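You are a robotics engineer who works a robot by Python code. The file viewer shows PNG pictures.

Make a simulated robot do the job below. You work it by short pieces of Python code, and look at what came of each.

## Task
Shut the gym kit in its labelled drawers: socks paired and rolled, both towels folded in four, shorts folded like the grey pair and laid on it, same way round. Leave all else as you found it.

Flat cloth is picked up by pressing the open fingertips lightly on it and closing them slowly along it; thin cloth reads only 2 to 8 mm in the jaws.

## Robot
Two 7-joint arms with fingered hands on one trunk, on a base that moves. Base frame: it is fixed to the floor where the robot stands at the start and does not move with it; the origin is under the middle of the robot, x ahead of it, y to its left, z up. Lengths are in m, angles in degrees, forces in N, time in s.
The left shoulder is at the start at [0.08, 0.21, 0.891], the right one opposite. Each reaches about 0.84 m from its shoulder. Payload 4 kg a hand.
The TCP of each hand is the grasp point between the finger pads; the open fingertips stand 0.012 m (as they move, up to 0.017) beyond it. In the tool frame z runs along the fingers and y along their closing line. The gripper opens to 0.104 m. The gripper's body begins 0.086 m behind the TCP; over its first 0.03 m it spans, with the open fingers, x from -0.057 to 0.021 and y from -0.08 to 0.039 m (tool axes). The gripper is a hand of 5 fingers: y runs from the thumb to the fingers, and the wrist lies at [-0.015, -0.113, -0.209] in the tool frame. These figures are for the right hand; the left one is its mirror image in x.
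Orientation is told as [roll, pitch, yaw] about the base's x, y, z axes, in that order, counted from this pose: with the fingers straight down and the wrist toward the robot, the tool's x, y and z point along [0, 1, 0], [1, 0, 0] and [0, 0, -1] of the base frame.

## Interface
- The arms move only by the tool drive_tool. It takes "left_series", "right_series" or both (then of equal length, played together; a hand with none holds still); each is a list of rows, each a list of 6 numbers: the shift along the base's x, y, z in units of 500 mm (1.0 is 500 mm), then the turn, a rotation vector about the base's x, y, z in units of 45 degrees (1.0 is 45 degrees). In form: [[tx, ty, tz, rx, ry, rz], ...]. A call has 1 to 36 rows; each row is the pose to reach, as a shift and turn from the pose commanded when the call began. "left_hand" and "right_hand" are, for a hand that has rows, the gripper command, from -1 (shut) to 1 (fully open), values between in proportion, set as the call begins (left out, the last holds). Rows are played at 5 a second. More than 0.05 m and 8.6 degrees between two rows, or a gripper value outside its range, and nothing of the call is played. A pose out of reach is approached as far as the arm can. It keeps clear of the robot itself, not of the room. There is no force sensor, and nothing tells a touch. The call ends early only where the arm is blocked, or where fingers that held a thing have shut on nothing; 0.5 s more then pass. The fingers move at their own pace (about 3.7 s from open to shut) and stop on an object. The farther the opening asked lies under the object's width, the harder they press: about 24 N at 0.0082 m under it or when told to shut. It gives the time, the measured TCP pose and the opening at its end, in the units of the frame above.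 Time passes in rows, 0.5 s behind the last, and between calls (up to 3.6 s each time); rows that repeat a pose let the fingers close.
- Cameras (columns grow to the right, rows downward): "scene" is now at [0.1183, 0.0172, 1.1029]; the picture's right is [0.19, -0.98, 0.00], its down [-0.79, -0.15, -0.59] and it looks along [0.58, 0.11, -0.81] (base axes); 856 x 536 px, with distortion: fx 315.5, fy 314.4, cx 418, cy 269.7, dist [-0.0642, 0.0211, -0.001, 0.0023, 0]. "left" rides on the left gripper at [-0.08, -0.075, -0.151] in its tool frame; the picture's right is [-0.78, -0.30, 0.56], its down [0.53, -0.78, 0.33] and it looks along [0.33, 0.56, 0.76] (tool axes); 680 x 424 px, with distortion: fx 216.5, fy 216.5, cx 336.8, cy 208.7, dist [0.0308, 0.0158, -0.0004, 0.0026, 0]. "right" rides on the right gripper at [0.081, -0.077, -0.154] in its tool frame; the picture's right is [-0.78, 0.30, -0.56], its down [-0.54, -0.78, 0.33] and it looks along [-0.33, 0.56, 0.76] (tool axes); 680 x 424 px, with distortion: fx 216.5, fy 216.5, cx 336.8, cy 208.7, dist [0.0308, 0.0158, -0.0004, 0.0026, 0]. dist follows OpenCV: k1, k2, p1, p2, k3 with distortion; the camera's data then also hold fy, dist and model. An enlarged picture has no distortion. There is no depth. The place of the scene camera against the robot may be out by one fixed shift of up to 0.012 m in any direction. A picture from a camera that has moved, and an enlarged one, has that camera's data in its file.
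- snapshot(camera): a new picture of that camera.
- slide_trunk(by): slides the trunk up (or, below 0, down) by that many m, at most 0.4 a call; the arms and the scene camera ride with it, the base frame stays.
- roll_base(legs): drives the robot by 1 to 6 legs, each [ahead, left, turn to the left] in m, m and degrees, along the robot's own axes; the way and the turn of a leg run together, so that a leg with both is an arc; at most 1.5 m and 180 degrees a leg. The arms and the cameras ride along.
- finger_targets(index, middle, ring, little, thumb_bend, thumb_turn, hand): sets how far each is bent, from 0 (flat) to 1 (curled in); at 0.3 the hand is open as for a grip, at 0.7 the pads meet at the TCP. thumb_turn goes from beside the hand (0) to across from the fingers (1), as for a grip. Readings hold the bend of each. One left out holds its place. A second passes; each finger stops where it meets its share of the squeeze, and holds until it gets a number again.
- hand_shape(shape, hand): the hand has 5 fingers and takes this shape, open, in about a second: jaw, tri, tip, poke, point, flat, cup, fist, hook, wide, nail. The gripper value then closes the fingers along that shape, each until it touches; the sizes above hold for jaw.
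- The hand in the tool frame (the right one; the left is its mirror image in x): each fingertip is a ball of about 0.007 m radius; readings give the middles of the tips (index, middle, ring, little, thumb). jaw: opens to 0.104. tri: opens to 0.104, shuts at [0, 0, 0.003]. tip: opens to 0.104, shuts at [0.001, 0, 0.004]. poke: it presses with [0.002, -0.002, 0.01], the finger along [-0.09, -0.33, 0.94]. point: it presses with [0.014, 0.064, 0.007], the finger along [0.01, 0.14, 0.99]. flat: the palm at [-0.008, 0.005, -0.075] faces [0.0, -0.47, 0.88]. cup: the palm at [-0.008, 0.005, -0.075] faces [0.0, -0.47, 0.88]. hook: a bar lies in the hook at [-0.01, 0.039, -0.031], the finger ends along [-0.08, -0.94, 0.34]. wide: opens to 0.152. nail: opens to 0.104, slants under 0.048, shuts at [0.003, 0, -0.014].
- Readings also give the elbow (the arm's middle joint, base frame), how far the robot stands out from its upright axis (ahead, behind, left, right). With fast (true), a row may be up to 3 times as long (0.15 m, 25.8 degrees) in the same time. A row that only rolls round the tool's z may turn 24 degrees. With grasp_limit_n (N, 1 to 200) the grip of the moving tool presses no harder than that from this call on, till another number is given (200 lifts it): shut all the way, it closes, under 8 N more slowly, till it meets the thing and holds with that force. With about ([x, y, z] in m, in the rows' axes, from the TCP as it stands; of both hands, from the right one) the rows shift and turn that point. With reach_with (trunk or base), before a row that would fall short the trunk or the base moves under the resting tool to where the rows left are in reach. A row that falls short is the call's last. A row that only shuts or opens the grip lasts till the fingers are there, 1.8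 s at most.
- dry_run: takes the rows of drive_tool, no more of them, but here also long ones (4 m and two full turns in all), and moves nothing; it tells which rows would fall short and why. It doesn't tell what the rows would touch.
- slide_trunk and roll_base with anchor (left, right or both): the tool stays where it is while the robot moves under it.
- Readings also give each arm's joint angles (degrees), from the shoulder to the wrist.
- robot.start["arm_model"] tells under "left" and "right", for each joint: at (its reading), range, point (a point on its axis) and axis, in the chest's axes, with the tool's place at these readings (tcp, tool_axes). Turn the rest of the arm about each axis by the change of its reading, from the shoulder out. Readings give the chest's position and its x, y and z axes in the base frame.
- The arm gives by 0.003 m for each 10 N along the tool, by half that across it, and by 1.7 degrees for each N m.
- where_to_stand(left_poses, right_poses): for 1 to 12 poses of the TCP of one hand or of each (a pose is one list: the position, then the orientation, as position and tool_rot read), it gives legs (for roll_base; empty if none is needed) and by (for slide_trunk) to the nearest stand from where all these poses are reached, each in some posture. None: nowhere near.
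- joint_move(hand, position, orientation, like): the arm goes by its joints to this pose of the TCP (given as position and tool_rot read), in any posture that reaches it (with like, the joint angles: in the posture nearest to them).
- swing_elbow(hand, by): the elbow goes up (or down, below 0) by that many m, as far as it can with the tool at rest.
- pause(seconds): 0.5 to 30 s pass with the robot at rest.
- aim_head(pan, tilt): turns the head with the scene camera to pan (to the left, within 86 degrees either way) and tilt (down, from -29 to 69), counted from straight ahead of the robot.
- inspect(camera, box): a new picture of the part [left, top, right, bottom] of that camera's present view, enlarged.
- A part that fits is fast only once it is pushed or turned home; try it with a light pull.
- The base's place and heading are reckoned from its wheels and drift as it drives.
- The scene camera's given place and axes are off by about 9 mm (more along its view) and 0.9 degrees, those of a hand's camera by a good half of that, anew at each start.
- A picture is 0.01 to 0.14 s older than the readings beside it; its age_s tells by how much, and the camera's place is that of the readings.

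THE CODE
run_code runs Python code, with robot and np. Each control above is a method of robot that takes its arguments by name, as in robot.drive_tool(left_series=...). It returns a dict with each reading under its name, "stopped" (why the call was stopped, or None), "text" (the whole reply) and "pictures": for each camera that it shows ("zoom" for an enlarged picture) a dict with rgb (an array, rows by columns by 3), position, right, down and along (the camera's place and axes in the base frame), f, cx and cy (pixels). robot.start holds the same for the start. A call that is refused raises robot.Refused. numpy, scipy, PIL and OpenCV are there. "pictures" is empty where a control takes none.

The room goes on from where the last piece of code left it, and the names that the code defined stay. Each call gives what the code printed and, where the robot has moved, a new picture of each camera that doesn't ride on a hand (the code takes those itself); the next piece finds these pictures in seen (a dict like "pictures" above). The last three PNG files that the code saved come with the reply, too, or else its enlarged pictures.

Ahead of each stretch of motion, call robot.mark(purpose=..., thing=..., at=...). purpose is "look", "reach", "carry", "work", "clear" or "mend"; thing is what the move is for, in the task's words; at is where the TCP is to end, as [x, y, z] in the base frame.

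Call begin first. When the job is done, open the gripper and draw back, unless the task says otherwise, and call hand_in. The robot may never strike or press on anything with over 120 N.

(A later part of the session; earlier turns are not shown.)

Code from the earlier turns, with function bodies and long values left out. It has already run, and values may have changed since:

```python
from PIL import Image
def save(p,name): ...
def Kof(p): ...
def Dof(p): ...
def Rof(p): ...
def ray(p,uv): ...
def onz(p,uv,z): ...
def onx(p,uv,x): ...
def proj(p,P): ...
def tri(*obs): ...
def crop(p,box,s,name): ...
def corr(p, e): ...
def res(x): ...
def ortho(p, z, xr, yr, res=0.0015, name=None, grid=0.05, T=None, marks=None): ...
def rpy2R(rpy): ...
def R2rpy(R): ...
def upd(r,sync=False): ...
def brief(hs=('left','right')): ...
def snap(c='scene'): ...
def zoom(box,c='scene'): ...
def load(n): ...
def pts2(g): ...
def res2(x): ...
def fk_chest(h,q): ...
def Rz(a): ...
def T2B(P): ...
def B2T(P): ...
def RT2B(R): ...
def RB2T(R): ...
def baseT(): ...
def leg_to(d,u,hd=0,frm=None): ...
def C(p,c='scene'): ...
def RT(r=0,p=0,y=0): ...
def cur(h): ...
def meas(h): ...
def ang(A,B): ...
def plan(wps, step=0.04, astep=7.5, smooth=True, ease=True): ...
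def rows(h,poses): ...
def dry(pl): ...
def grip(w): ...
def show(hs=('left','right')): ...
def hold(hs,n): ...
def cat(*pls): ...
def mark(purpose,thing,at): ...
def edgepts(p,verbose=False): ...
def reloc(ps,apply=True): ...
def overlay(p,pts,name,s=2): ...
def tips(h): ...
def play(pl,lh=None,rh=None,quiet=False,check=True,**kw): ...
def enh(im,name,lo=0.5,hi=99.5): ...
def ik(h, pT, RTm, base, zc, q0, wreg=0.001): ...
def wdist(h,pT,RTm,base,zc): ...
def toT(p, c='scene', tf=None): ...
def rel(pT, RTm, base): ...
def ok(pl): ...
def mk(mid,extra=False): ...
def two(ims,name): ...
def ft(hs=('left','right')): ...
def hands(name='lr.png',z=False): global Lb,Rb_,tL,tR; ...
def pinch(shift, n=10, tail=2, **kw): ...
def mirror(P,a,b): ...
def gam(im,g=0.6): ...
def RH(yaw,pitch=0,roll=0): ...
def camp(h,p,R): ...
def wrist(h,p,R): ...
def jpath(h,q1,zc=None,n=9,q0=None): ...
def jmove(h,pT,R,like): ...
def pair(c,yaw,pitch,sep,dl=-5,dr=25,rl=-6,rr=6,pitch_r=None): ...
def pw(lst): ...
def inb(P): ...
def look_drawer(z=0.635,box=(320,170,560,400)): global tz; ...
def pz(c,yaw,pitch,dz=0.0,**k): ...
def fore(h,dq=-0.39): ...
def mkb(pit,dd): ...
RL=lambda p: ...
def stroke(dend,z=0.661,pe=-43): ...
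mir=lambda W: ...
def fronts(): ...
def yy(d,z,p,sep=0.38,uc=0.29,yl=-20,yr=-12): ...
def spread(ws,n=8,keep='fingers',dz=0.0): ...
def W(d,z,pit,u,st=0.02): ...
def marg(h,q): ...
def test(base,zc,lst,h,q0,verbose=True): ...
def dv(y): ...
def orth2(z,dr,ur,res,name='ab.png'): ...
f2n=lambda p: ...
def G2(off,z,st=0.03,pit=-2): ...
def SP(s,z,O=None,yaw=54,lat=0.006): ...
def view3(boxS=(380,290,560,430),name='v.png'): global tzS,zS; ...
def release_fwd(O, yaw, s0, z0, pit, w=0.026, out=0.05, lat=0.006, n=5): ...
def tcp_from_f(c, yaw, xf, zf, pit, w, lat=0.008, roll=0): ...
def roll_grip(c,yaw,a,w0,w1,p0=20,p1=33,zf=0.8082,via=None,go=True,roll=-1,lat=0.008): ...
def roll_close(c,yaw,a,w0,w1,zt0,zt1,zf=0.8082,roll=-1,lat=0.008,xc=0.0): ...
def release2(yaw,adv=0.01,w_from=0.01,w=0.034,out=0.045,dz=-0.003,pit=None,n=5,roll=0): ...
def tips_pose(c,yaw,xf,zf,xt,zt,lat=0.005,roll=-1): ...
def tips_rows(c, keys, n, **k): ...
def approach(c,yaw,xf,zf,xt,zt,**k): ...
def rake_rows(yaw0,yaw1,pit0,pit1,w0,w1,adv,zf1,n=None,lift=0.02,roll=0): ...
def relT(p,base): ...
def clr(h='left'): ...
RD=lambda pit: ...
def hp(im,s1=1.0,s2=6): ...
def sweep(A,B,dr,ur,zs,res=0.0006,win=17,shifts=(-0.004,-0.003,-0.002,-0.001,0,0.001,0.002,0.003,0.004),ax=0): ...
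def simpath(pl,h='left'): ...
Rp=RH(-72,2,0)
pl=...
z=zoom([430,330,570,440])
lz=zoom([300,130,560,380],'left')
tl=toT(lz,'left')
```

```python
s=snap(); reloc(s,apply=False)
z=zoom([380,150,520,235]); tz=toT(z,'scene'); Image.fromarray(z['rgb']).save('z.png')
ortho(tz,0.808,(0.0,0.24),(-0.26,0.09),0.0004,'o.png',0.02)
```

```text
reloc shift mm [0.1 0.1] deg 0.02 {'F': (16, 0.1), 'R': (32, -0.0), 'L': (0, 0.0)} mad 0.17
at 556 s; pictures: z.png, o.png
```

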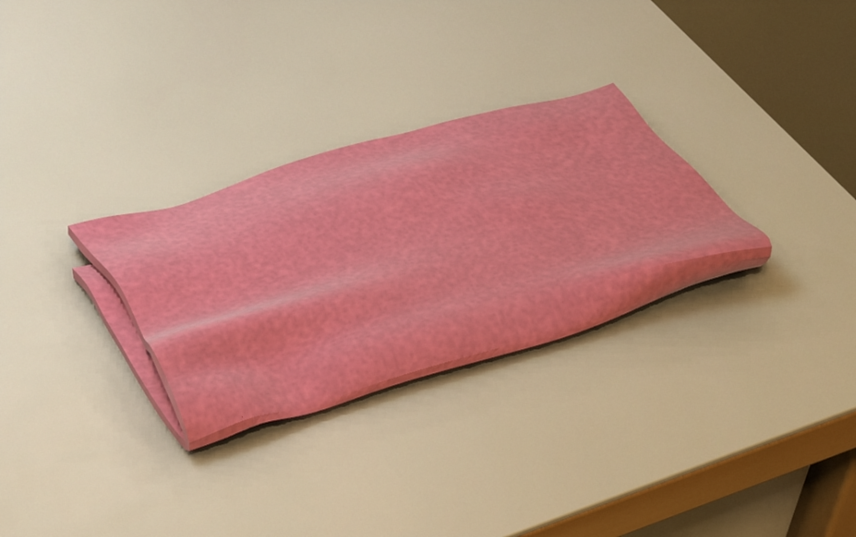

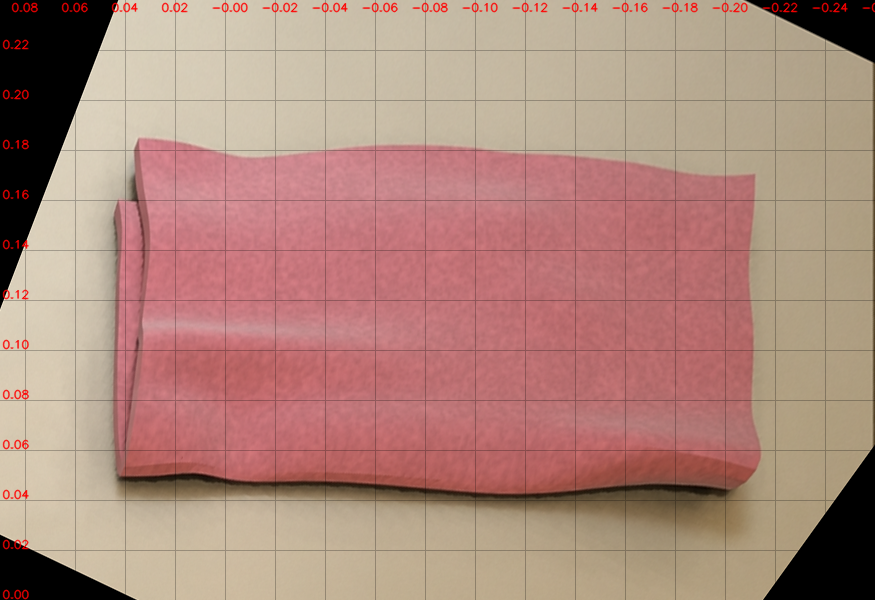

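```python
mark('reach','pink towel',(0.102,-0.086,0.8145))
Rk=RH(-92,-1,0)
pl=plan({'left':[((-0.135,-0.03,0.845),RH(-90,-1,0)),((0.01,-0.068,0.89),Rk),((0.095,-0.085,0.868),Rk),((0.102,-0.086,0.84),Rk,0.014)]},0.035)
print(ok(pl)); simpath(pl); play(pl,lh=0.066); clr(); ft(['left'])
l=snap('left'); Image.fromarray(gam(l['rgb'],0.8)).resize((1020,636)).save('l.png')
tl=toT(l,'left'); im=ortho(tl,0.81,(0.0,0.24),(-0.26,0.09),0.0004,'o.png',0.02)
```

```text
15 rows: every row is in reach
0 [-0.165 -0.011  0.705] [  40.   73. -118.  100.   35.  -38.   52.] 0.0 [0.002 0.34  1.02 ] [0.22, 0.163] [-0.247  0.065  0.856]
2 [-0.156 -0.018  0.785] [  40.   86. -111.  106.   52.  -40.   47.] 0.0 [0.012 0.338 1.088] [0.288, 0.223] [-0.237  0.059  0.936]
4 [-0.138 -0.028  0.839] [  41.   94. -105.  105.   68.  -41.   37.] 0.0 [0.012 0.345 1.128] [0.323, 0.264] [-0.219  0.05   0.99 ]
6 [-0.096 -0.042  0.869] [  43.   96. -100.   98.   82.  -42.   20.] 0.0 [0.012 0.355 1.135] [0.328, 0.281] [-0.175  0.037  1.02 ]
8 [-0.021 -0.061  0.888] [ 43.  93. -94.  82.  95. -48.  -3.] 0.0 [0.014 0.355 1.117] [0.314, 0.295] [-0.099  0.02   1.038]
10 [ 0.054 -0.077  0.884] [ 39.  89. -90.  63. 102. -54. -22.] 0.0 [0.012 0.333 1.093] [0.293, 0.291] [-0.023  0.004  1.035]
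12 [ 0.098 -0.085  0.862] [ 34.  85. -88.  49. 105. -56. -34.] 0.0 [0.007 0.311 1.074] [0.274, 0.269] [ 0.021 -0.004  1.013]
14 [ 0.102 -0.086  0.84 ] [ 33.  83. -88.  46. 105. -54. -36.] 0.0 [0.005 0.307 1.063] [0.263, 0.247] [ 0.025 -0.005  0.991]
MSG ["left joints allow a turn about the tool's z of: [30.0, -130.0]"]
left t 559.5 T [ 0.1018 -0.0853  0.8394] [ -0.1  -1.1 -91.9] err mm [-0.2  0.7 -0.6] w 0.0666 q [34.8, 84.1, -90.8, 49.2, 106.9, -52.5, -34.9] elbowT [0.01  0.313 1.07 ] chest z 1.1001
elbow [0.01  0.313 1.07 ] wrist [0.121 0.03  1.047] axis-to-table [0.27, 0.247]
left tips [[0.0941, -0.1257, 0.8358], [0.1117, -0.1251, 0.8364], [0.1278, -0.1264, 0.84], [0.1436, -0.1276, 0.8525], [0.104, -0.0445, 0.8353]] bend [0.45, 0.45, 0.45, 0.45, 0.44, 0.99]
at 559 s; pictures: scene, l.png, o.png
```

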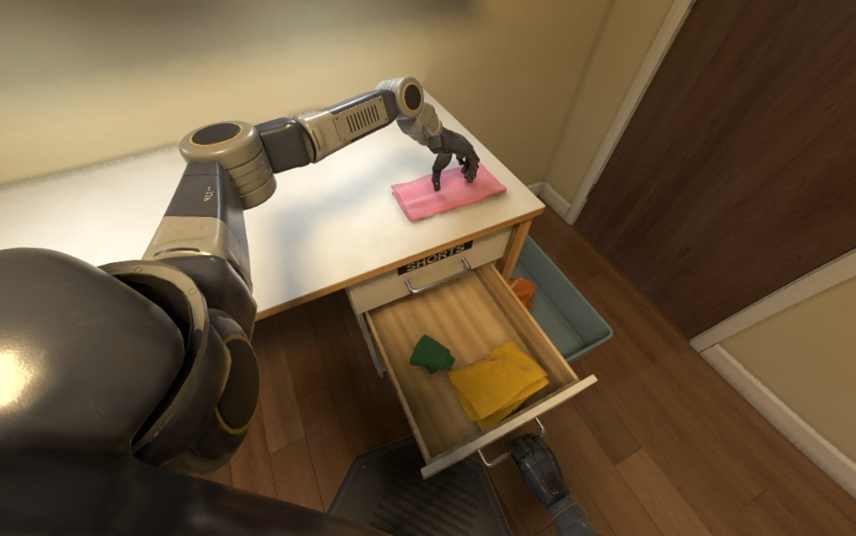

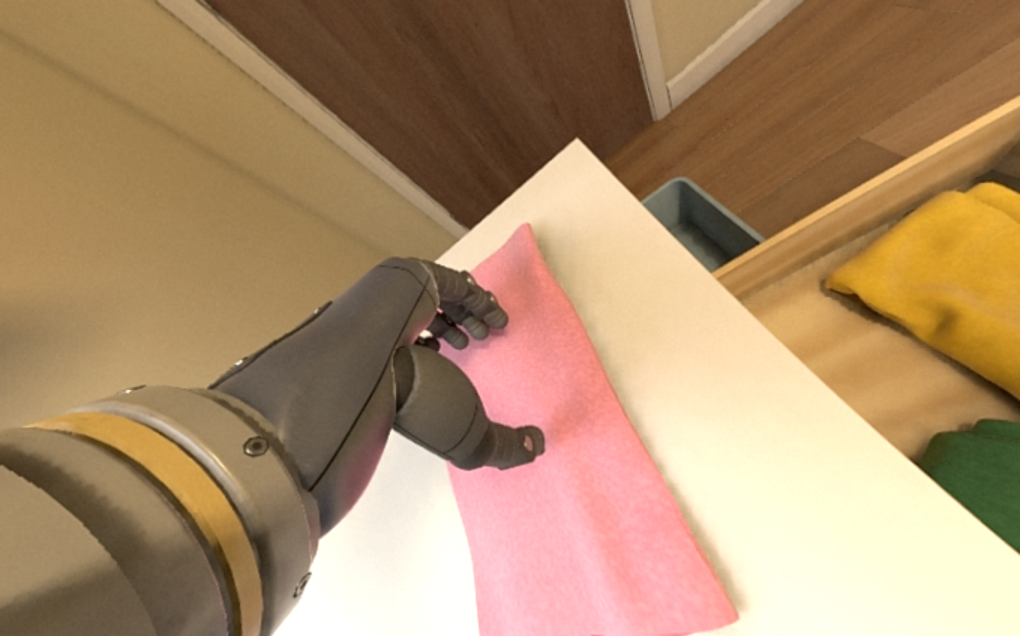

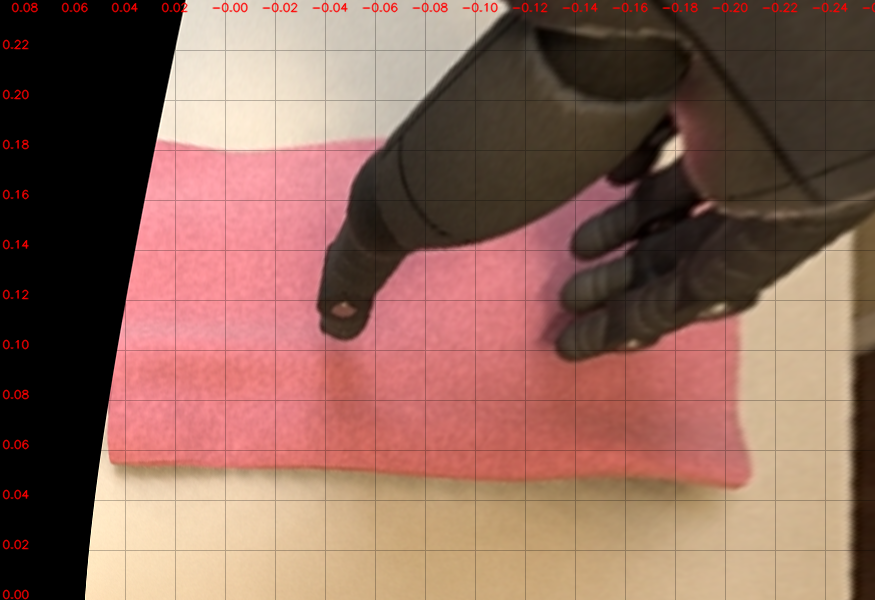

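```python
mark('reach','pink towel',(0.104,-0.079,0.8145))
pl=plan({'left':[((0.104,-0.0795,0.824),Rk),((0.104,-0.0795,0.8147),Rk,0.005)]},0.01)
play(pl,quiet=True); show(['left']); ft(['left'])
pinch({'left':(0,0,0)},12,2); ft(['left'])
z=zoom([380,140,520,235]); Image.fromarray(z['rgb']).save('z.png')
lz=zoom([260,130,500,400],'left'); Image.fromarray(lz['rgb']).save('l.png')
```

```text
MSG ["left joints allow a turn about the tool's z of: [30.0, -130.0]"]
left t 561.0 T [ 0.1036 -0.0793  0.8172] [ -0.1  -1.1 -91.9] err mm [-0.4  0.2  2.5] w 0.0666 q [35.4, 82.1, -92.3, 48.9, 107.5, -50.3, -36.8] elbowT [0.01  0.316 1.06 ] chest z 1.1005
left tips [[0.0965, -0.1182, 0.814], [0.1135, -0.1191, 0.8142], [0.1296, -0.1203, 0.8178], [0.1454, -0.1215, 0.8303], [0.1059, -0.0385, 0.8131]] bend [0.45, 0.45, 0.45, 0.45, 0.44, 0.99]
MSG ["left joints allow a turn about the tool's z of: [30.0, -130.0]"]
left t 566.5 T [ 0.104  -0.0794  0.8182] [ -0.1  -1.2 -91.9] err mm [0.  0.1 3.5] w 0.0 q [35.3, 82.1, -92.2, 48.7, 107.5, -50.4, -36.9] elbowT [0.01  0.316 1.06 ] chest z 1.1004
left tips [[0.0977, -0.0822, 0.8137], [0.1177, -0.0817, 0.8138], [0.1317, -0.0817, 0.8167], [0.1455, -0.0832, 0.8307], [0.1042, -0.0615, 0.8148]] bend [0.7, 0.71, 0.71, 0.72, 0.63, 1.0]
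at 567 s; pictures: scene, z.png, l.png
```

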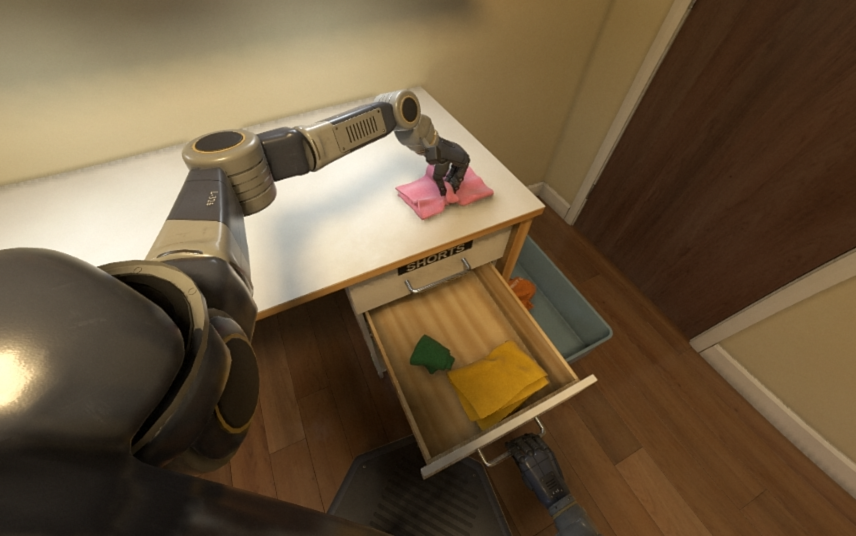

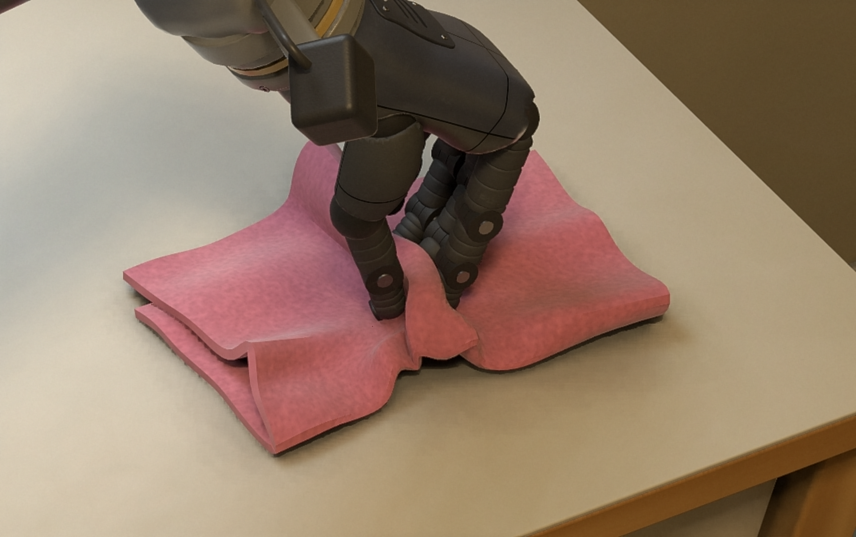

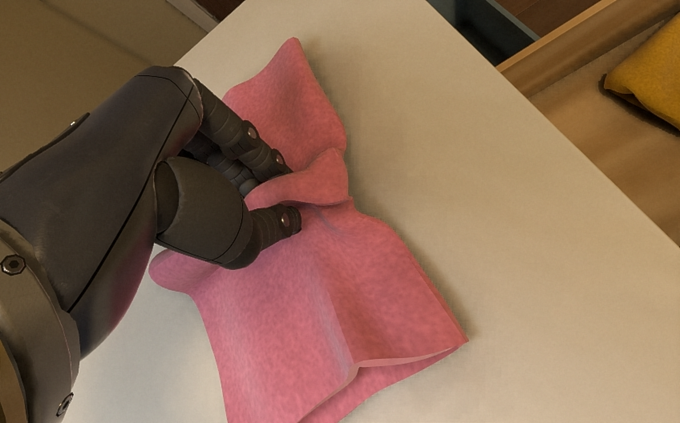

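```python
tz=toT(z,'scene')
for nm,a,zz in [('L top far',(124,272),0.813),('L low far',(136,310),0.806),('L spine',(276,452),0.805),('R spine',(670,300),0.812),('R far',(535,150),0.812)]: print(nm,onz(tz,a,zz).round(3))
mark('carry','pink towel',(0.095,-0.075,0.955))
pl=plan({'left':[((0.104,-0.077,0.87),Rk,0.012),((0.095,-0.075,0.955),Rk)]},0.018)
print(ok(pl)); play(pl); clr(); ft(['left'])
z=zoom([390,100,530,235]); Image.fromarray(z['rgb']).save('z.png')
lz=zoom([280,150,480,330],'left'); Image.fromarray(lz['rgb']).save('l.png')
```

```text
L top far [0.167 0.03  0.813]
L low far [0.149 0.032 0.806]
L spine [0.047 0.014 0.805]
R spine [ 0.05  -0.173  0.812]
R far [ 0.165 -0.174  0.812]
11 rows: every row is in reach
MSG ["left joints allow a turn about the tool's z of: [40.0, -20.0]"]
left t 569.1 T [ 0.0947 -0.0748  0.9539] [ -0.1  -1.1 -91.9] err mm [-0.3  0.2 -1.1] w 0.0 q [37.5, 96.6, -87.5, 53.6, 111.2, -61.6, -28.7] elbowT [0.013 0.327 1.133] chest z 1.0996
elbow [0.013 0.327 1.133] wrist [0.114 0.041 1.162] axis-to-table [0.326, 0.333]
left tips [[0.0881, -0.0787, 0.9497], [0.1084, -0.077, 0.9495], [0.1213, -0.0759, 0.954], [0.1362, -0.0785, 0.9664], [0.0949, -0.0568, 0.9506]] bend [0.7, 0.71, 0.72, 0.72, 0.64, 1.0]
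at 570 s; pictures: scene, z.png, l.png
```

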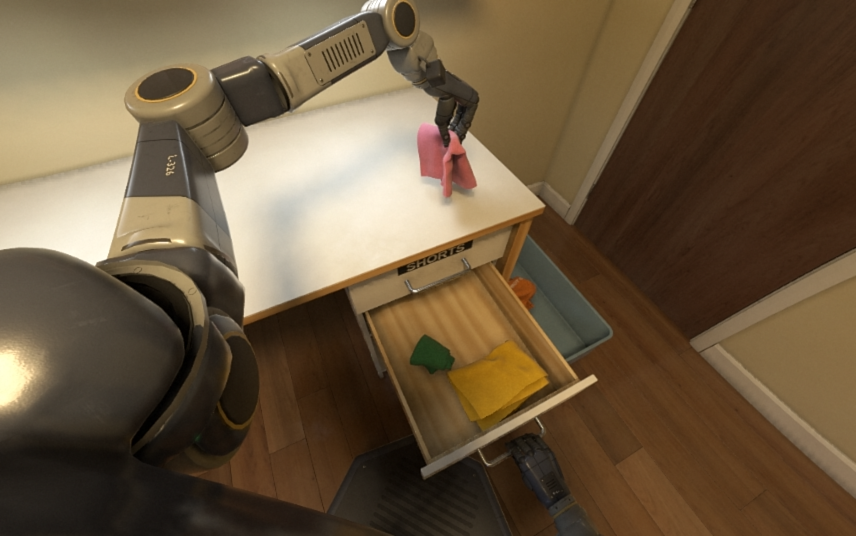

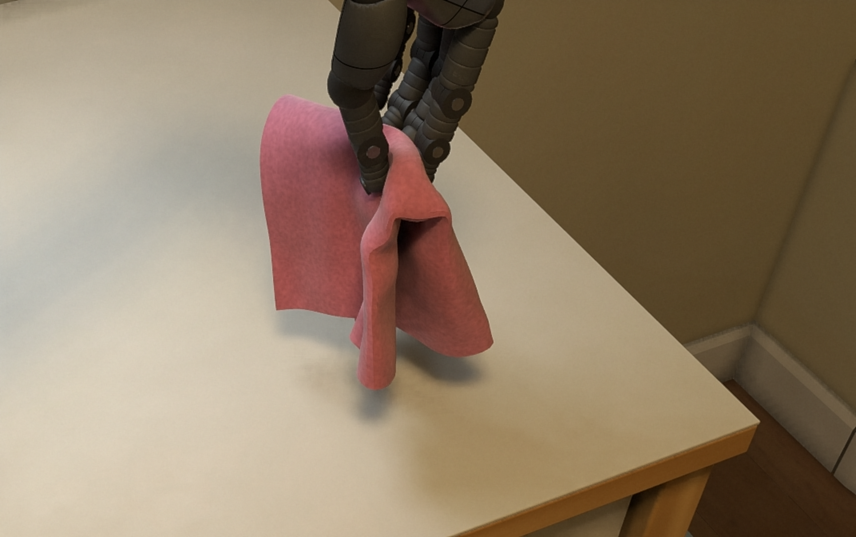

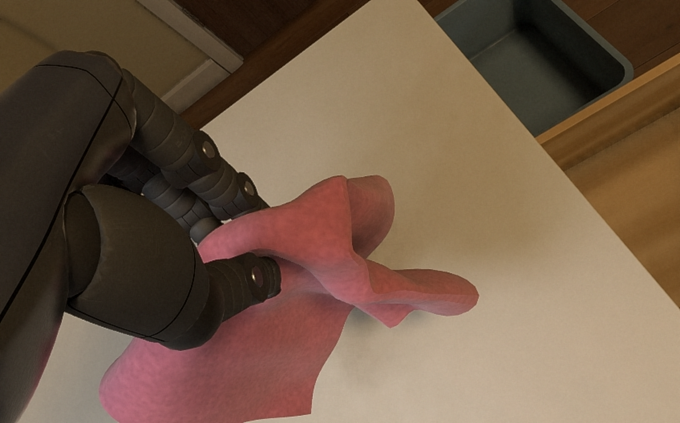

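```python
tz=toT(z,'scene'); tl=toT(lz,'left'); p0=meas('left')[0]
for nm,a,b in [('T far corner',(277,309),(312,413)),('T spine end',(376,388),(478,297)),('F spine end',(488,346),(380,178)),('buckle',(352,338),(396,327)),('apex far',(280,100),(100,385)),('apex near R',(448,215),(346,179)),('apex near L',(397,218),(353,252))]:
    X,e=tri((tz,a),(tl,b)); print(nm,X,(X-p0).round(3),e)
lz2=zoom([250,230,450,400],'left'); Image.fromarray(gam(lz2['rgb'],0.8)).save('l.png')
```

```text
T far corner [ 0.1416 -0.0226  0.8449] [ 0.047  0.052 -0.109] [0.0048, 0.0048]
T spine end [ 0.0376 -0.0333  0.8603] [-0.057  0.041 -0.094] [0.0042, 0.0042]
F spine end [ 0.0507 -0.1135  0.849 ] [-0.044 -0.039 -0.105] [0.0046, 0.0046]
buckle [ 0.0758 -0.0374  0.865 ] [-0.019  0.037 -0.089] [0.0049, 0.0049]
apex far [ 0.1897 -0.0523  0.942 ] [ 0.095  0.022 -0.012] [0.0003, 0.0003]
apex near R [ 0.0462 -0.0727  0.9483] [-0.048  0.002 -0.006] [0.0037, 0.0037]
apex near L [ 0.0553 -0.0479  0.9489] [-0.039  0.027 -0.005] [0.0044, 0.0044]
at 571 s; pictures: l.png
```

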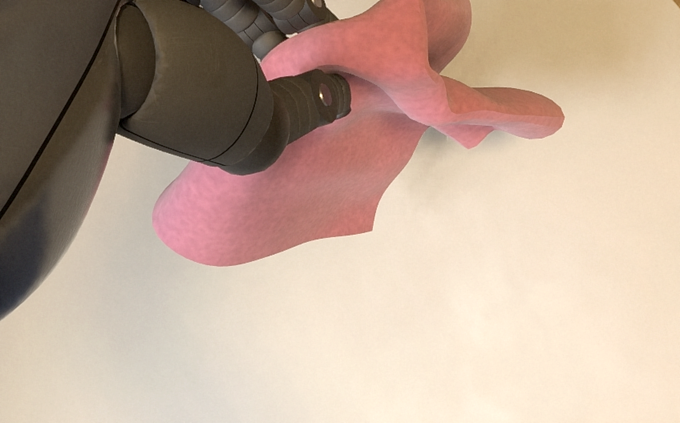

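```python
Rl=RH(-94,20,3)
pl=plan({'left':[((-0.07,-0.06,0.95),RH(-92,2,0)),((-0.145,-0.045,0.90),RH(-92,6,1)),((-0.158,-0.03,0.72),RH(-93,16,2)),((-0.13,-0.018,0.60),Rl,0.02)]},0.032)
print(ok(pl)); simpath(pl)
pl2=plan({'left':[((-0.07,-0.06,0.95),RH(-92,2,0)),((-0.145,-0.045,0.90),RH(-92,6,1)),((-0.158,-0.03,0.72),RH(-93,16,2)),((-0.13,-0.018,0.60),Rl,0.02),((-0.122,-0.02,0.555),Rl),((-0.122,-0.07,0.54),Rl),((-0.122,-0.11,0.497),RH(-88,12,0))]},0.032)
print(ok(pl2))
```

```text
21 rows: every row is in reach
0 [ 0.076 -0.074  0.955] [ 38.  97. -88.  56. 111. -61. -26.] 0.0 [0.009 0.328 1.136] [0.329, 0.336] [-0.001  0.006  1.106]
2 [ 0.01  -0.069  0.954] [ 40. 101. -91.  72. 108. -56. -12.] 0.0 [0.008 0.342 1.156] [0.343, 0.356] [-0.067  0.008  1.106]
4 [-0.05  -0.063  0.951] [ 40. 105. -94.  83. 105. -53.   1.] 0.0 [0.003 0.343 1.178] [0.356, 0.363] [-0.128  0.012  1.105]
6 [-0.112 -0.053  0.935] [ 37. 108. -97.  93.  99. -50.  16.] 0.0 [-0.005  0.329  1.198] [0.368, 0.357] [-0.191  0.015  1.091]
8 [-0.147 -0.044  0.89 ] [  32.  107. -103.   98.   91.  -48.   26.] 0.0 [-0.008  0.306  1.192] [0.365, 0.328] [-0.228  0.017  1.048]
10 [-0.154 -0.038  0.827] [  28.  101. -110.   96.   84.  -46.   30.] 0.0 [-0.007  0.282  1.163] [0.349, 0.277] [-0.235  0.014  0.988]
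12 [-0.157 -0.033  0.757] [  24.   93. -117.   91.   78.  -43.   32.] 0.0 [-0.01   0.257  1.125] [0.322, 0.221] [-0.24  0.01  0.92]
14 [-0.158 -0.028  0.703] [  21.   87. -122.   85.   75.  -41.   32.] 0.0 [-0.017  0.24   1.095] [0.295, 0.181] [-0.241  0.007  0.868]
16 [-0.152 -0.024  0.66 ] [  19.   81. -125.   80.   73.  -38.   30.] 0.0 [-0.023  0.234  1.066] [0.266, 0.148] [-0.237  0.008  0.824]
18 [-0.141 -0.021  0.623] [  18.   77. -127.   73.   73.  -36.   26.] 0.0 [-0.029  0.23   1.044] [0.244, 0.12] [-0.227  0.009  0.787]
20 [-0.13  -0.018  0.6  ] [  17.   74. -127.   68.   75.  -35.   21.] 0.0 [-0.033  0.229  1.028] [0.228, 0.101] [-0.216  0.009  0.765]
26 rows: every row is in reach
at 571 s; pictures: scene
```

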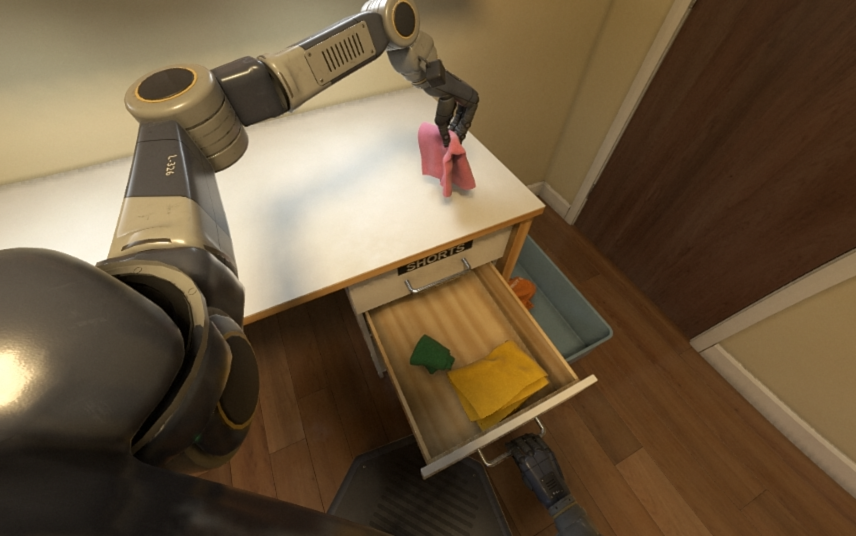

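```python
Rl=RH(-92,20,6)
W=[((-0.07,-0.06,0.95),RH(-92,2,0)),((-0.145,-0.045,0.90),RH(-92,6,1)),((-0.158,-0.03,0.72),RH(-92,16,4)),((-0.134,-0.018,0.605),Rl,0.02)]
pl2=plan({'left':W+[((-0.125,-0.02,0.555),Rl),((-0.125,-0.07,0.54),Rl),((-0.125,-0.11,0.497),RH(-86,12,5))]},0.032)
print(ok(pl2)); simpath({'left':pl2['left']})
mark('carry','pink towel',(-0.125,-0.11,0.497))
pl=plan({'left':W},0.032); play(pl); clr()
z=zoom([410,270,550,400]); Image.fromarray(gam(z['rgb'],0.7)).save('z.png')
lz=zoom([250,130,530,400],'left'); Image.fromarray(gam(lz['rgb'],0.7)).save('l.png')
```

```text
26 rows: every row is in reach
0 [ 0.076 -0.074  0.955] [ 37.  97. -88.  56. 111. -61. -26.] 0.0 [0.009 0.328 1.136] [0.329, 0.336] [-0.001  0.006  1.106]
2 [ 0.011 -0.069  0.954] [ 40. 100. -91.  72. 107. -56. -12.] 0.0 [0.008 0.342 1.155] [0.342, 0.355] [-0.067  0.008  1.106]
4 [-0.049 -0.063  0.951] [ 40. 104. -93.  83. 103. -54.   1.] 0.0 [0.004 0.343 1.173] [0.353, 0.363] [-0.127  0.012  1.105]
6 [-0.11  -0.053  0.936] [ 37. 107. -96.  93.  98. -51.  15.] 0.0 [-0.003  0.329  1.192] [0.365, 0.357] [-0.189  0.015  1.092]
8 [-0.147 -0.044  0.891] [  33.  106. -102.   98.   90.  -49.   26.] 0.0 [-0.006  0.307  1.187] [0.363, 0.329] [-0.228  0.017  1.05 ]
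10 [-0.154 -0.038  0.83 ] [  28.  101. -109.   97.   83.  -47.   31.] 0.0 [-0.007  0.282  1.162] [0.348, 0.28] [-0.238  0.014  0.99 ]
12 [-0.157 -0.033  0.76 ] [  24.   93. -117.   92.   75.  -44.   35.] 0.0 [-0.011  0.256  1.126] [0.323, 0.227] [-0.244  0.009  0.921]
14 [-0.158 -0.029  0.706] [  20.   87. -121.   86.   71.  -43.   35.] 0.0 [-0.018  0.238  1.095] [0.295, 0.189] [-0.247  0.006  0.868]
16 [-0.151 -0.023  0.67 ] [  19.   83. -124.   82.   69.  -41.   35.] 0.0 [-0.022  0.233  1.073] [0.273, 0.161] [-0.243  0.008  0.831]
18 [-0.141 -0.019  0.635] [  18.   79. -126.   77.   68.  -39.   32.] 0.0 [-0.028  0.228  1.052] [0.252, 0.136] [-0.235  0.009  0.796]
20 [-0.13  -0.018  0.586] [  15.   72. -128.   67.   68.  -35.   28.] 0.0 [-0.04   0.222  1.019] [0.219, 0.105] [-0.225  0.008  0.746]
22 [-0.125 -0.046  0.546] [   9.   65. -125.   51.   75.  -33.   17.] 0.0 [-0.068  0.204  0.982] [0.186, 0.092] [-0.22  -0.02   0.706]
24 [-0.125 -0.1    0.513] [  -2.   57. -116.   30.   83.  -26.    7.] 0.0 [-0.116  0.182  0.943] [0.167, 0.098] [-0.22  -0.066  0.671]
25 [-0.125 -0.11   0.497] [  -6.   53. -112.   22.   86.  -23.    3.] 0.0 [-0.136  0.18   0.927] [0.166, 0.104] [-0.221 -0.072  0.654]
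MSG ["left joints allow a turn about the tool's z of: [80.0, -120.0]"]
left t 575.4 T [-0.1343 -0.0176  0.6042] [  6.1  20.  -92.1] err mm [-0.3  0.4 -0.8] w 0.0 q [18.7, 71.4, -123.1, 72.3, 63.0, -40.5, 29.2] elbowT [-0.029  0.237  1.015] chest z 1.1007
elbow [-0.029  0.237  1.015] wrist [-0.14   0.017  0.84 ] axis-to-table [0.215, 0.115]
at 576 s; pictures: scene, z.png, l.png
```

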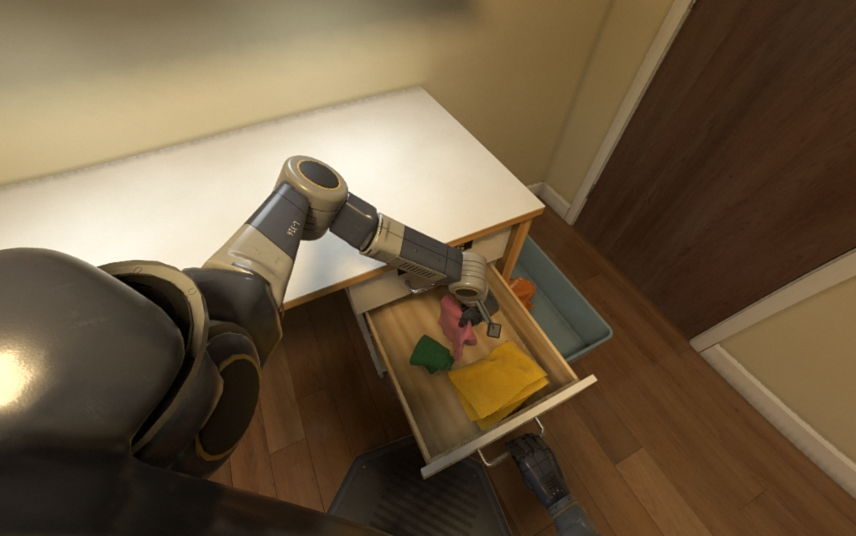

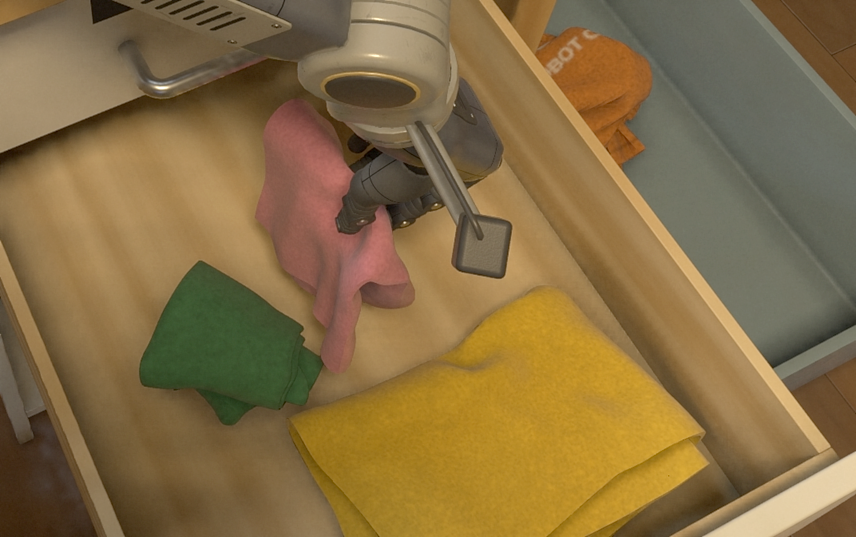

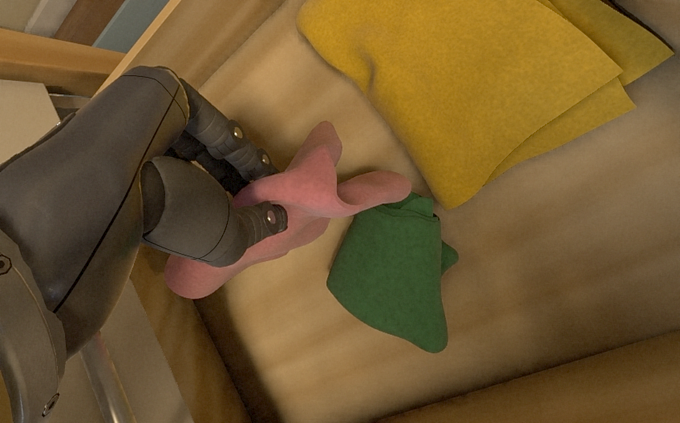

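```python
tz=toT(z,'scene'); tl=toT(lz,'left'); p0=meas('left')[0]
for nm,a,b in [('T spine end',(335,372),(410,186)),('F spine end',(413,298),(326,122)),('apex far',(297,100),(175,292)),('sock far corner',(200,262),(329,287)),('sock left',(142,380),(442,351)),('yellow spine end',(291,420),(450,207))]:
    X,e=tri((tz,a),(tl,b)); print(nm,X,(X-p0).round(3),e)
for zz in (0.49,0.5): print(zz,onz(tz,(257,215),zz).round(3),onz(tz,(413,298),zz).round(3),onz(tl,(326,122),zz).round(3))
```

```text
T spine end [-0.1931  0.0309  0.5299] [-0.059  0.048 -0.074] [0.0017, 0.0017]
F spine end [-0.1745 -0.0356  0.5383] [-0.04  -0.018 -0.066] [0.0017, 0.0017]
apex far [-0.0685  0.0023  0.6364] [0.066 0.02  0.032] [0.007, 0.007]
sock far corner [-0.0801  0.0685  0.4971] [ 0.054  0.086 -0.107] [0.0005, 0.0005]
sock left [-0.1366  0.138   0.502 ] [-0.002  0.156 -0.102] [0.0023, 0.0023]
yellow spine end [-0.1979  0.0607  0.487 ] [-0.064  0.078 -0.117] [0.0008, 0.0008]
0.49 [-0.062  0.015  0.49 ] [-0.162 -0.052  0.49 ] [-0.159 -0.046  0.49 ]
0.5 [-0.066  0.018  0.5  ] [-0.165 -0.049  0.5  ] [-0.162 -0.043  0.5  ]
at 576 s; pictures: none, as the robot has not moved
```

```python
mark('carry','pink towel',(-0.124,-0.11,0.497))
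pl=plan({'left':[((-0.126,-0.005,0.572),Rl),((-0.124,-0.016,0.555),Rl,0.009),((-0.124,-0.045,0.548),Rl,0.009),((-0.124,-0.072,0.536),Rl,0.009)]},0.014)
print(ok(pl)); play(pl); clr()
z=zoom([420,280,540,380]); Image.fromarray(gam(z['rgb'],0.7)).save('z.png')
lz=zoom([270,150,490,350],'left'); Image.fromarray(gam(lz['rgb'],0.7)).save('l.png')
```

```text
13 rows: every row is in reach
MSG ["left joints allow a turn about the tool's z of: [0.0, -80.0]"]
left t 579.0 T [-0.1249 -0.0717  0.5351] [  6.1  20.  -92.1] err mm [-0.9  0.3 -0.9] w 0.0 q [4.5, 60.1, -116.0, 42.4, 75.1, -35.0, 9.6] elbowT [-0.085  0.196  0.959] chest z 1.1004
elbow [-0.085  0.196  0.959] wrist [-0.13  -0.037  0.771] axis-to-table [0.168, 0.091]
at 579 s; pictures: scene, z.png, l.png
```

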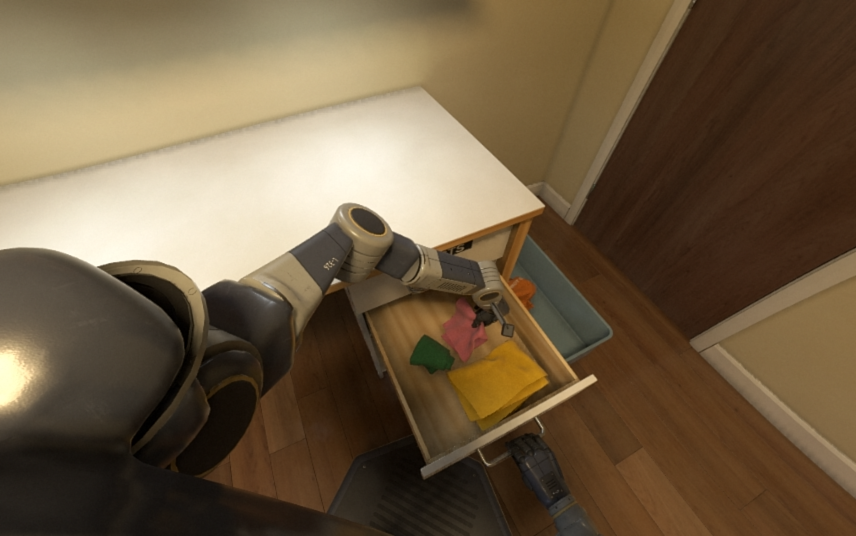

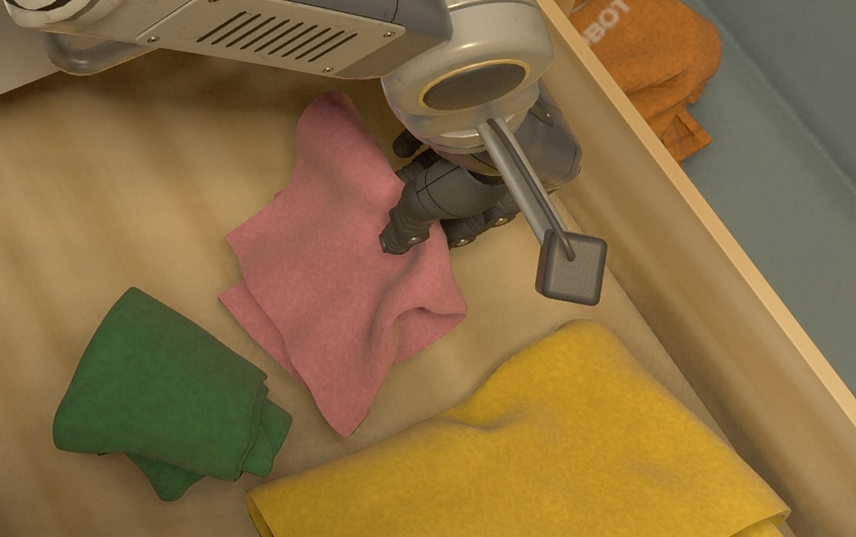

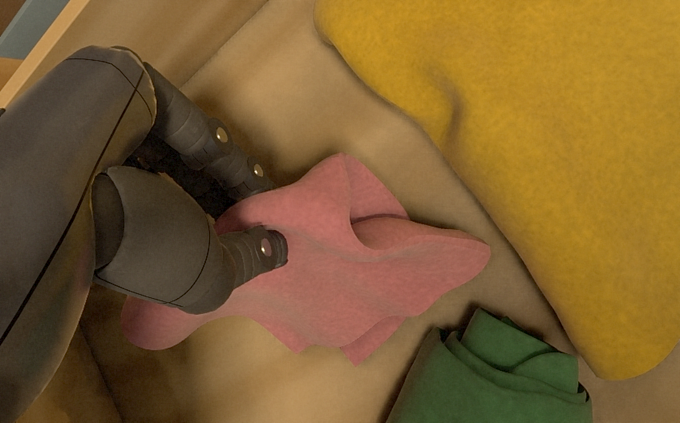

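```python
tz=toT(z,'scene')
im=ortho(tz,0.46,(-0.21,0.0),(-0.2,0.08),0.0003,'o.png',0.02); Image.fromarray(gam(np.array(Image.open('o.png')))).save('o.png')
Re=RH(-88,13,4)
pl=plan({'left':[((-0.124,-0.095,0.518),RH(-90,17,5)),((-0.124,-0.108,0.497),Re)]},0.009)
print(ok(pl)); simpath(pl)
kn=lambda p,R,y=0.051:(np.array(p)+R@np.array([0,y,-0.05])).round(3)
print([kn(*w) for w in pl['left']][-3:])
```

```text
7 rows: every row is in reach
0 [-0.124 -0.076  0.534] [   3.   59. -114.   38.   78.  -35.    6.] 0.0 [-0.095  0.195  0.954] [0.168, 0.093] [-0.218 -0.05   0.694]
2 [-0.124 -0.091  0.523] [  -0.   57. -111.   32.   81.  -32.    2.] 0.0 [-0.11   0.189  0.944] [0.165, 0.094] [-0.217 -0.061  0.683]
4 [-0.124 -0.101  0.509] [  -4.   54. -108.   25.   84.  -29.   -2.] 0.0 [-0.125  0.186  0.931] [0.162, 0.097] [-0.216 -0.068  0.669]
6 [-0.124 -0.108  0.497] [  -6.   52. -105.   20.   87.  -25.   -6.] 0.0 [-0.138  0.185  0.921] [0.163, 0.097] [-0.216 -0.07   0.656]
[array([-0.127, -0.164,  0.544]), array([-0.126, -0.167,  0.538]), array([-0.125, -0.169,  0.534])]
at 579 s; pictures: scene, o.png
```

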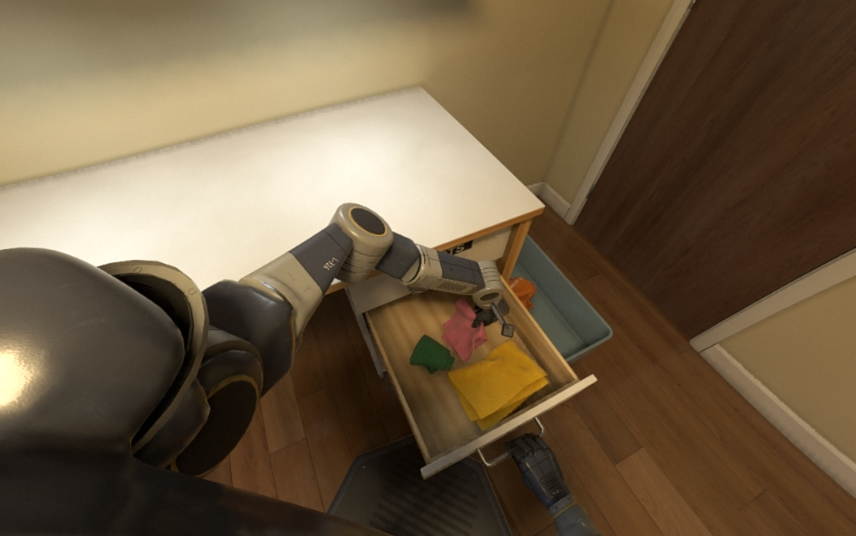

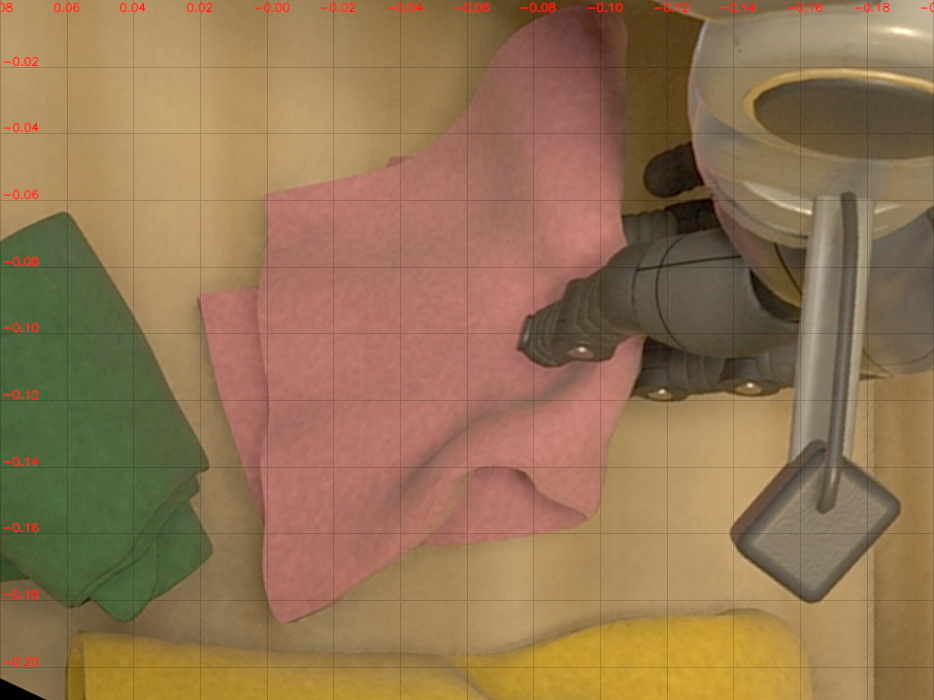

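```python
mark('carry','pink towel',(-0.124,-0.11,0.533))
Re=RH(-90,16,4)
pl=plan({'left':[((-0.122,-0.11,0.533),Re)]},0.009)
print(ok(pl)); print([kn(*w) for w in pl['left']][-1:]); play(pl); clr()
z=zoom([430,280,550,380]); Image.fromarray(gam(z['rgb'],0.7)).save('z.png')
lz=zoom([270,150,490,370],'left'); Image.fromarray(gam(lz['rgb'],0.7)).save('l.png')
tz=toT(z,'scene')
im=ortho(tz,0.46,(-0.21,0.0),(-0.2,0.08),0.0003,'o.png',0.02); Image.fromarray(gam(np.array(Image.open('o.png')))).save('o.png')
```

```text
6 rows: every row is in reach
[array([-0.125, -0.173,  0.567])]
MSG ["left joints allow a turn about the tool's z of: [0.0, 0.0]"]
left t 580.7 T [-0.1224 -0.1099  0.5321] [  4.  16. -90.] err mm [-0.4  0.1 -0.9] w 0.0 q [-1.1, 57.5, -108.4, 31.0, 81.2, -32.2, 1.2] elbowT [-0.108  0.185  0.945] chest z 1.1004
elbow [-0.108  0.185  0.945] wrist [-0.122 -0.059  0.766] axis-to-table [0.165, 0.09]
at 581 s; pictures: scene, z.png, l.png, o.png
```

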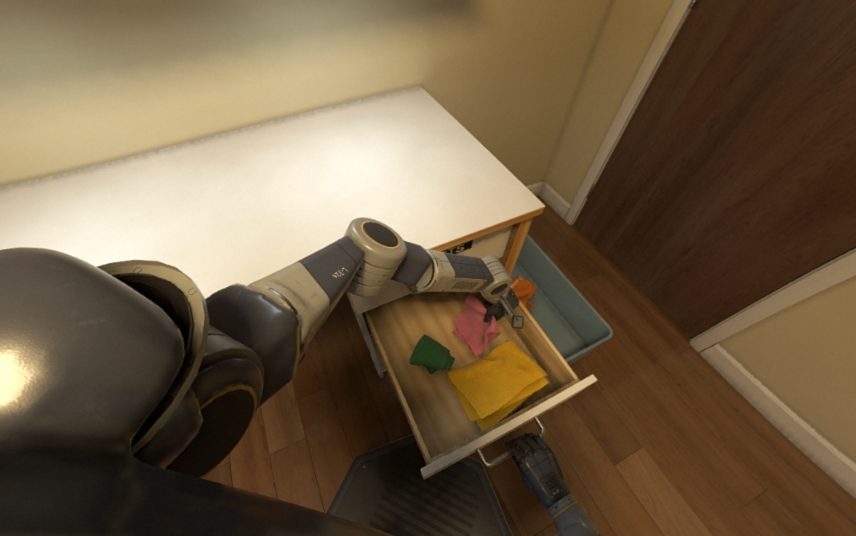

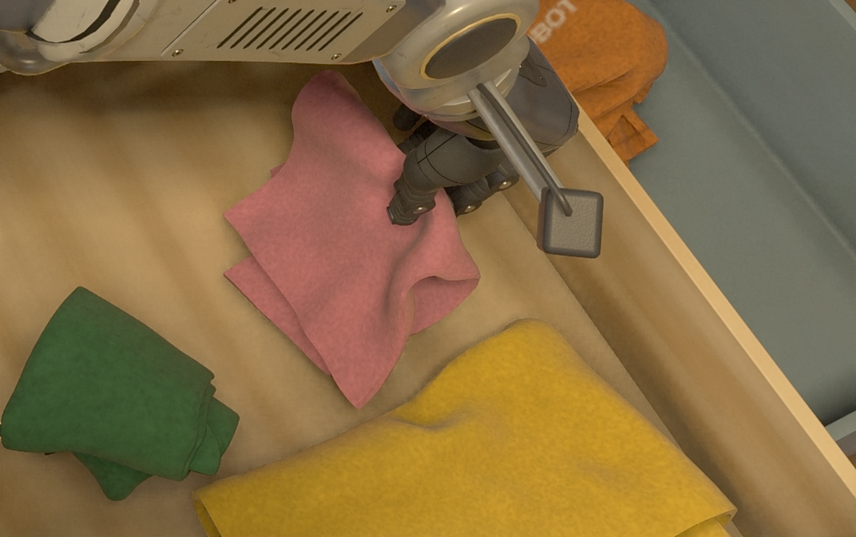

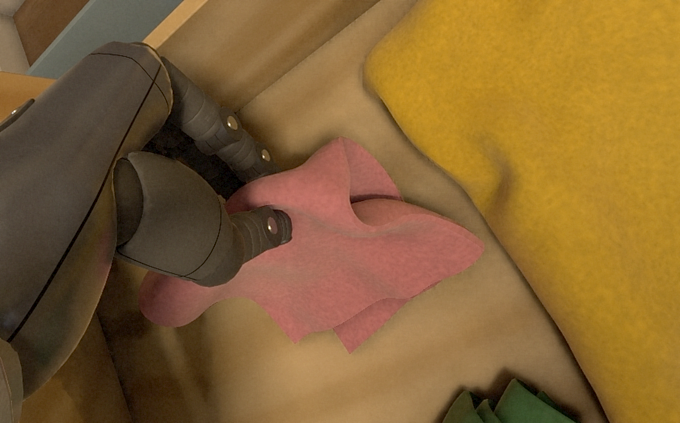

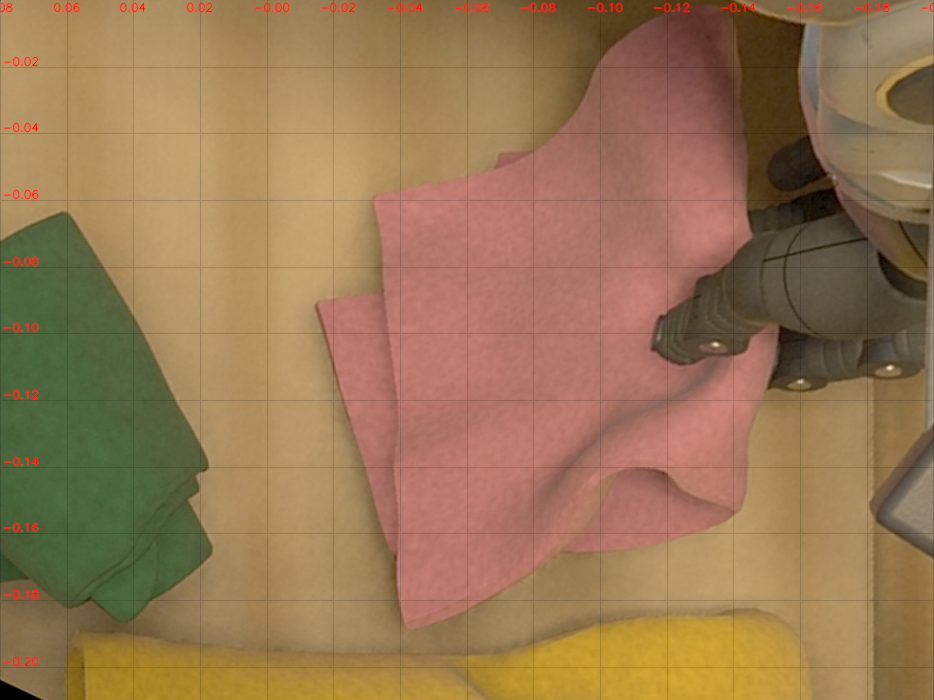

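```python
mark('carry','pink towel',(-0.12,-0.107,0.513))
Re=RH(-88,14,2)
pl=plan({'left':[((-0.12,-0.107,0.513),Re)]},0.009)
print(ok(pl)); print([kn(*w) for w in pl['left']][-1:]); play(pl,quiet=True)
mark('clear','pink towel',(-0.125,-0.075,0.585))
p,R=cur('left')
play({'left':[(p,R)]*5},lh=0.03,quiet=True)
pl=plan({'left':[((-0.121,-0.104,0.555),Re),((-0.125,-0.075,0.585),RH(-88,8,2))]},0.014)
print(ok(pl)); play(pl); clr()
z=zoom([430,280,550,380]); Image.fromarray(gam(z['rgb'],0.7)).save('z.png')
lz=zoom([270,150,490,370],'left'); Image.fromarray(gam(lz['rgb'],0.7)).save('l.png')
tz=toT(z,'scene')
im=ortho(tz,0.46,(-0.21,0.0),(-0.2,0.08),0.0003,'o.png',0.02); Image.fromarray(gam(np.array(Image.open('o.png')))).save('o.png')
```

```text
3 rows: every row is in reach
[array([-0.12 , -0.169,  0.549])]
MSG ["left joints allow a turn about the tool's z of: [0.0, 0.0]"]
MSG ["left joints allow a turn about the tool's z of: [0.0, 0.0]"]
8 rows: every row is in reach
MSG ["left joints allow a turn about the tool's z of: [0.0, -110.0]"]
left t 585.9 T [-0.1254 -0.0745  0.5846] [  2.    7.7 -87.9] err mm [-0.4  0.5 -0.4] w 0.0277 q [18.3, 65.4, -120.1, 62.8, 55.9, -27.4, 34.4] elbowT [-0.038  0.241  0.984] chest z 1.0999
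elbow [-0.038  0.241  0.984] wrist [-0.12   0.008  0.808] axis-to-table [0.184, 0.086]
at 586 s; pictures: scene, z.png, l.png, o.png
```

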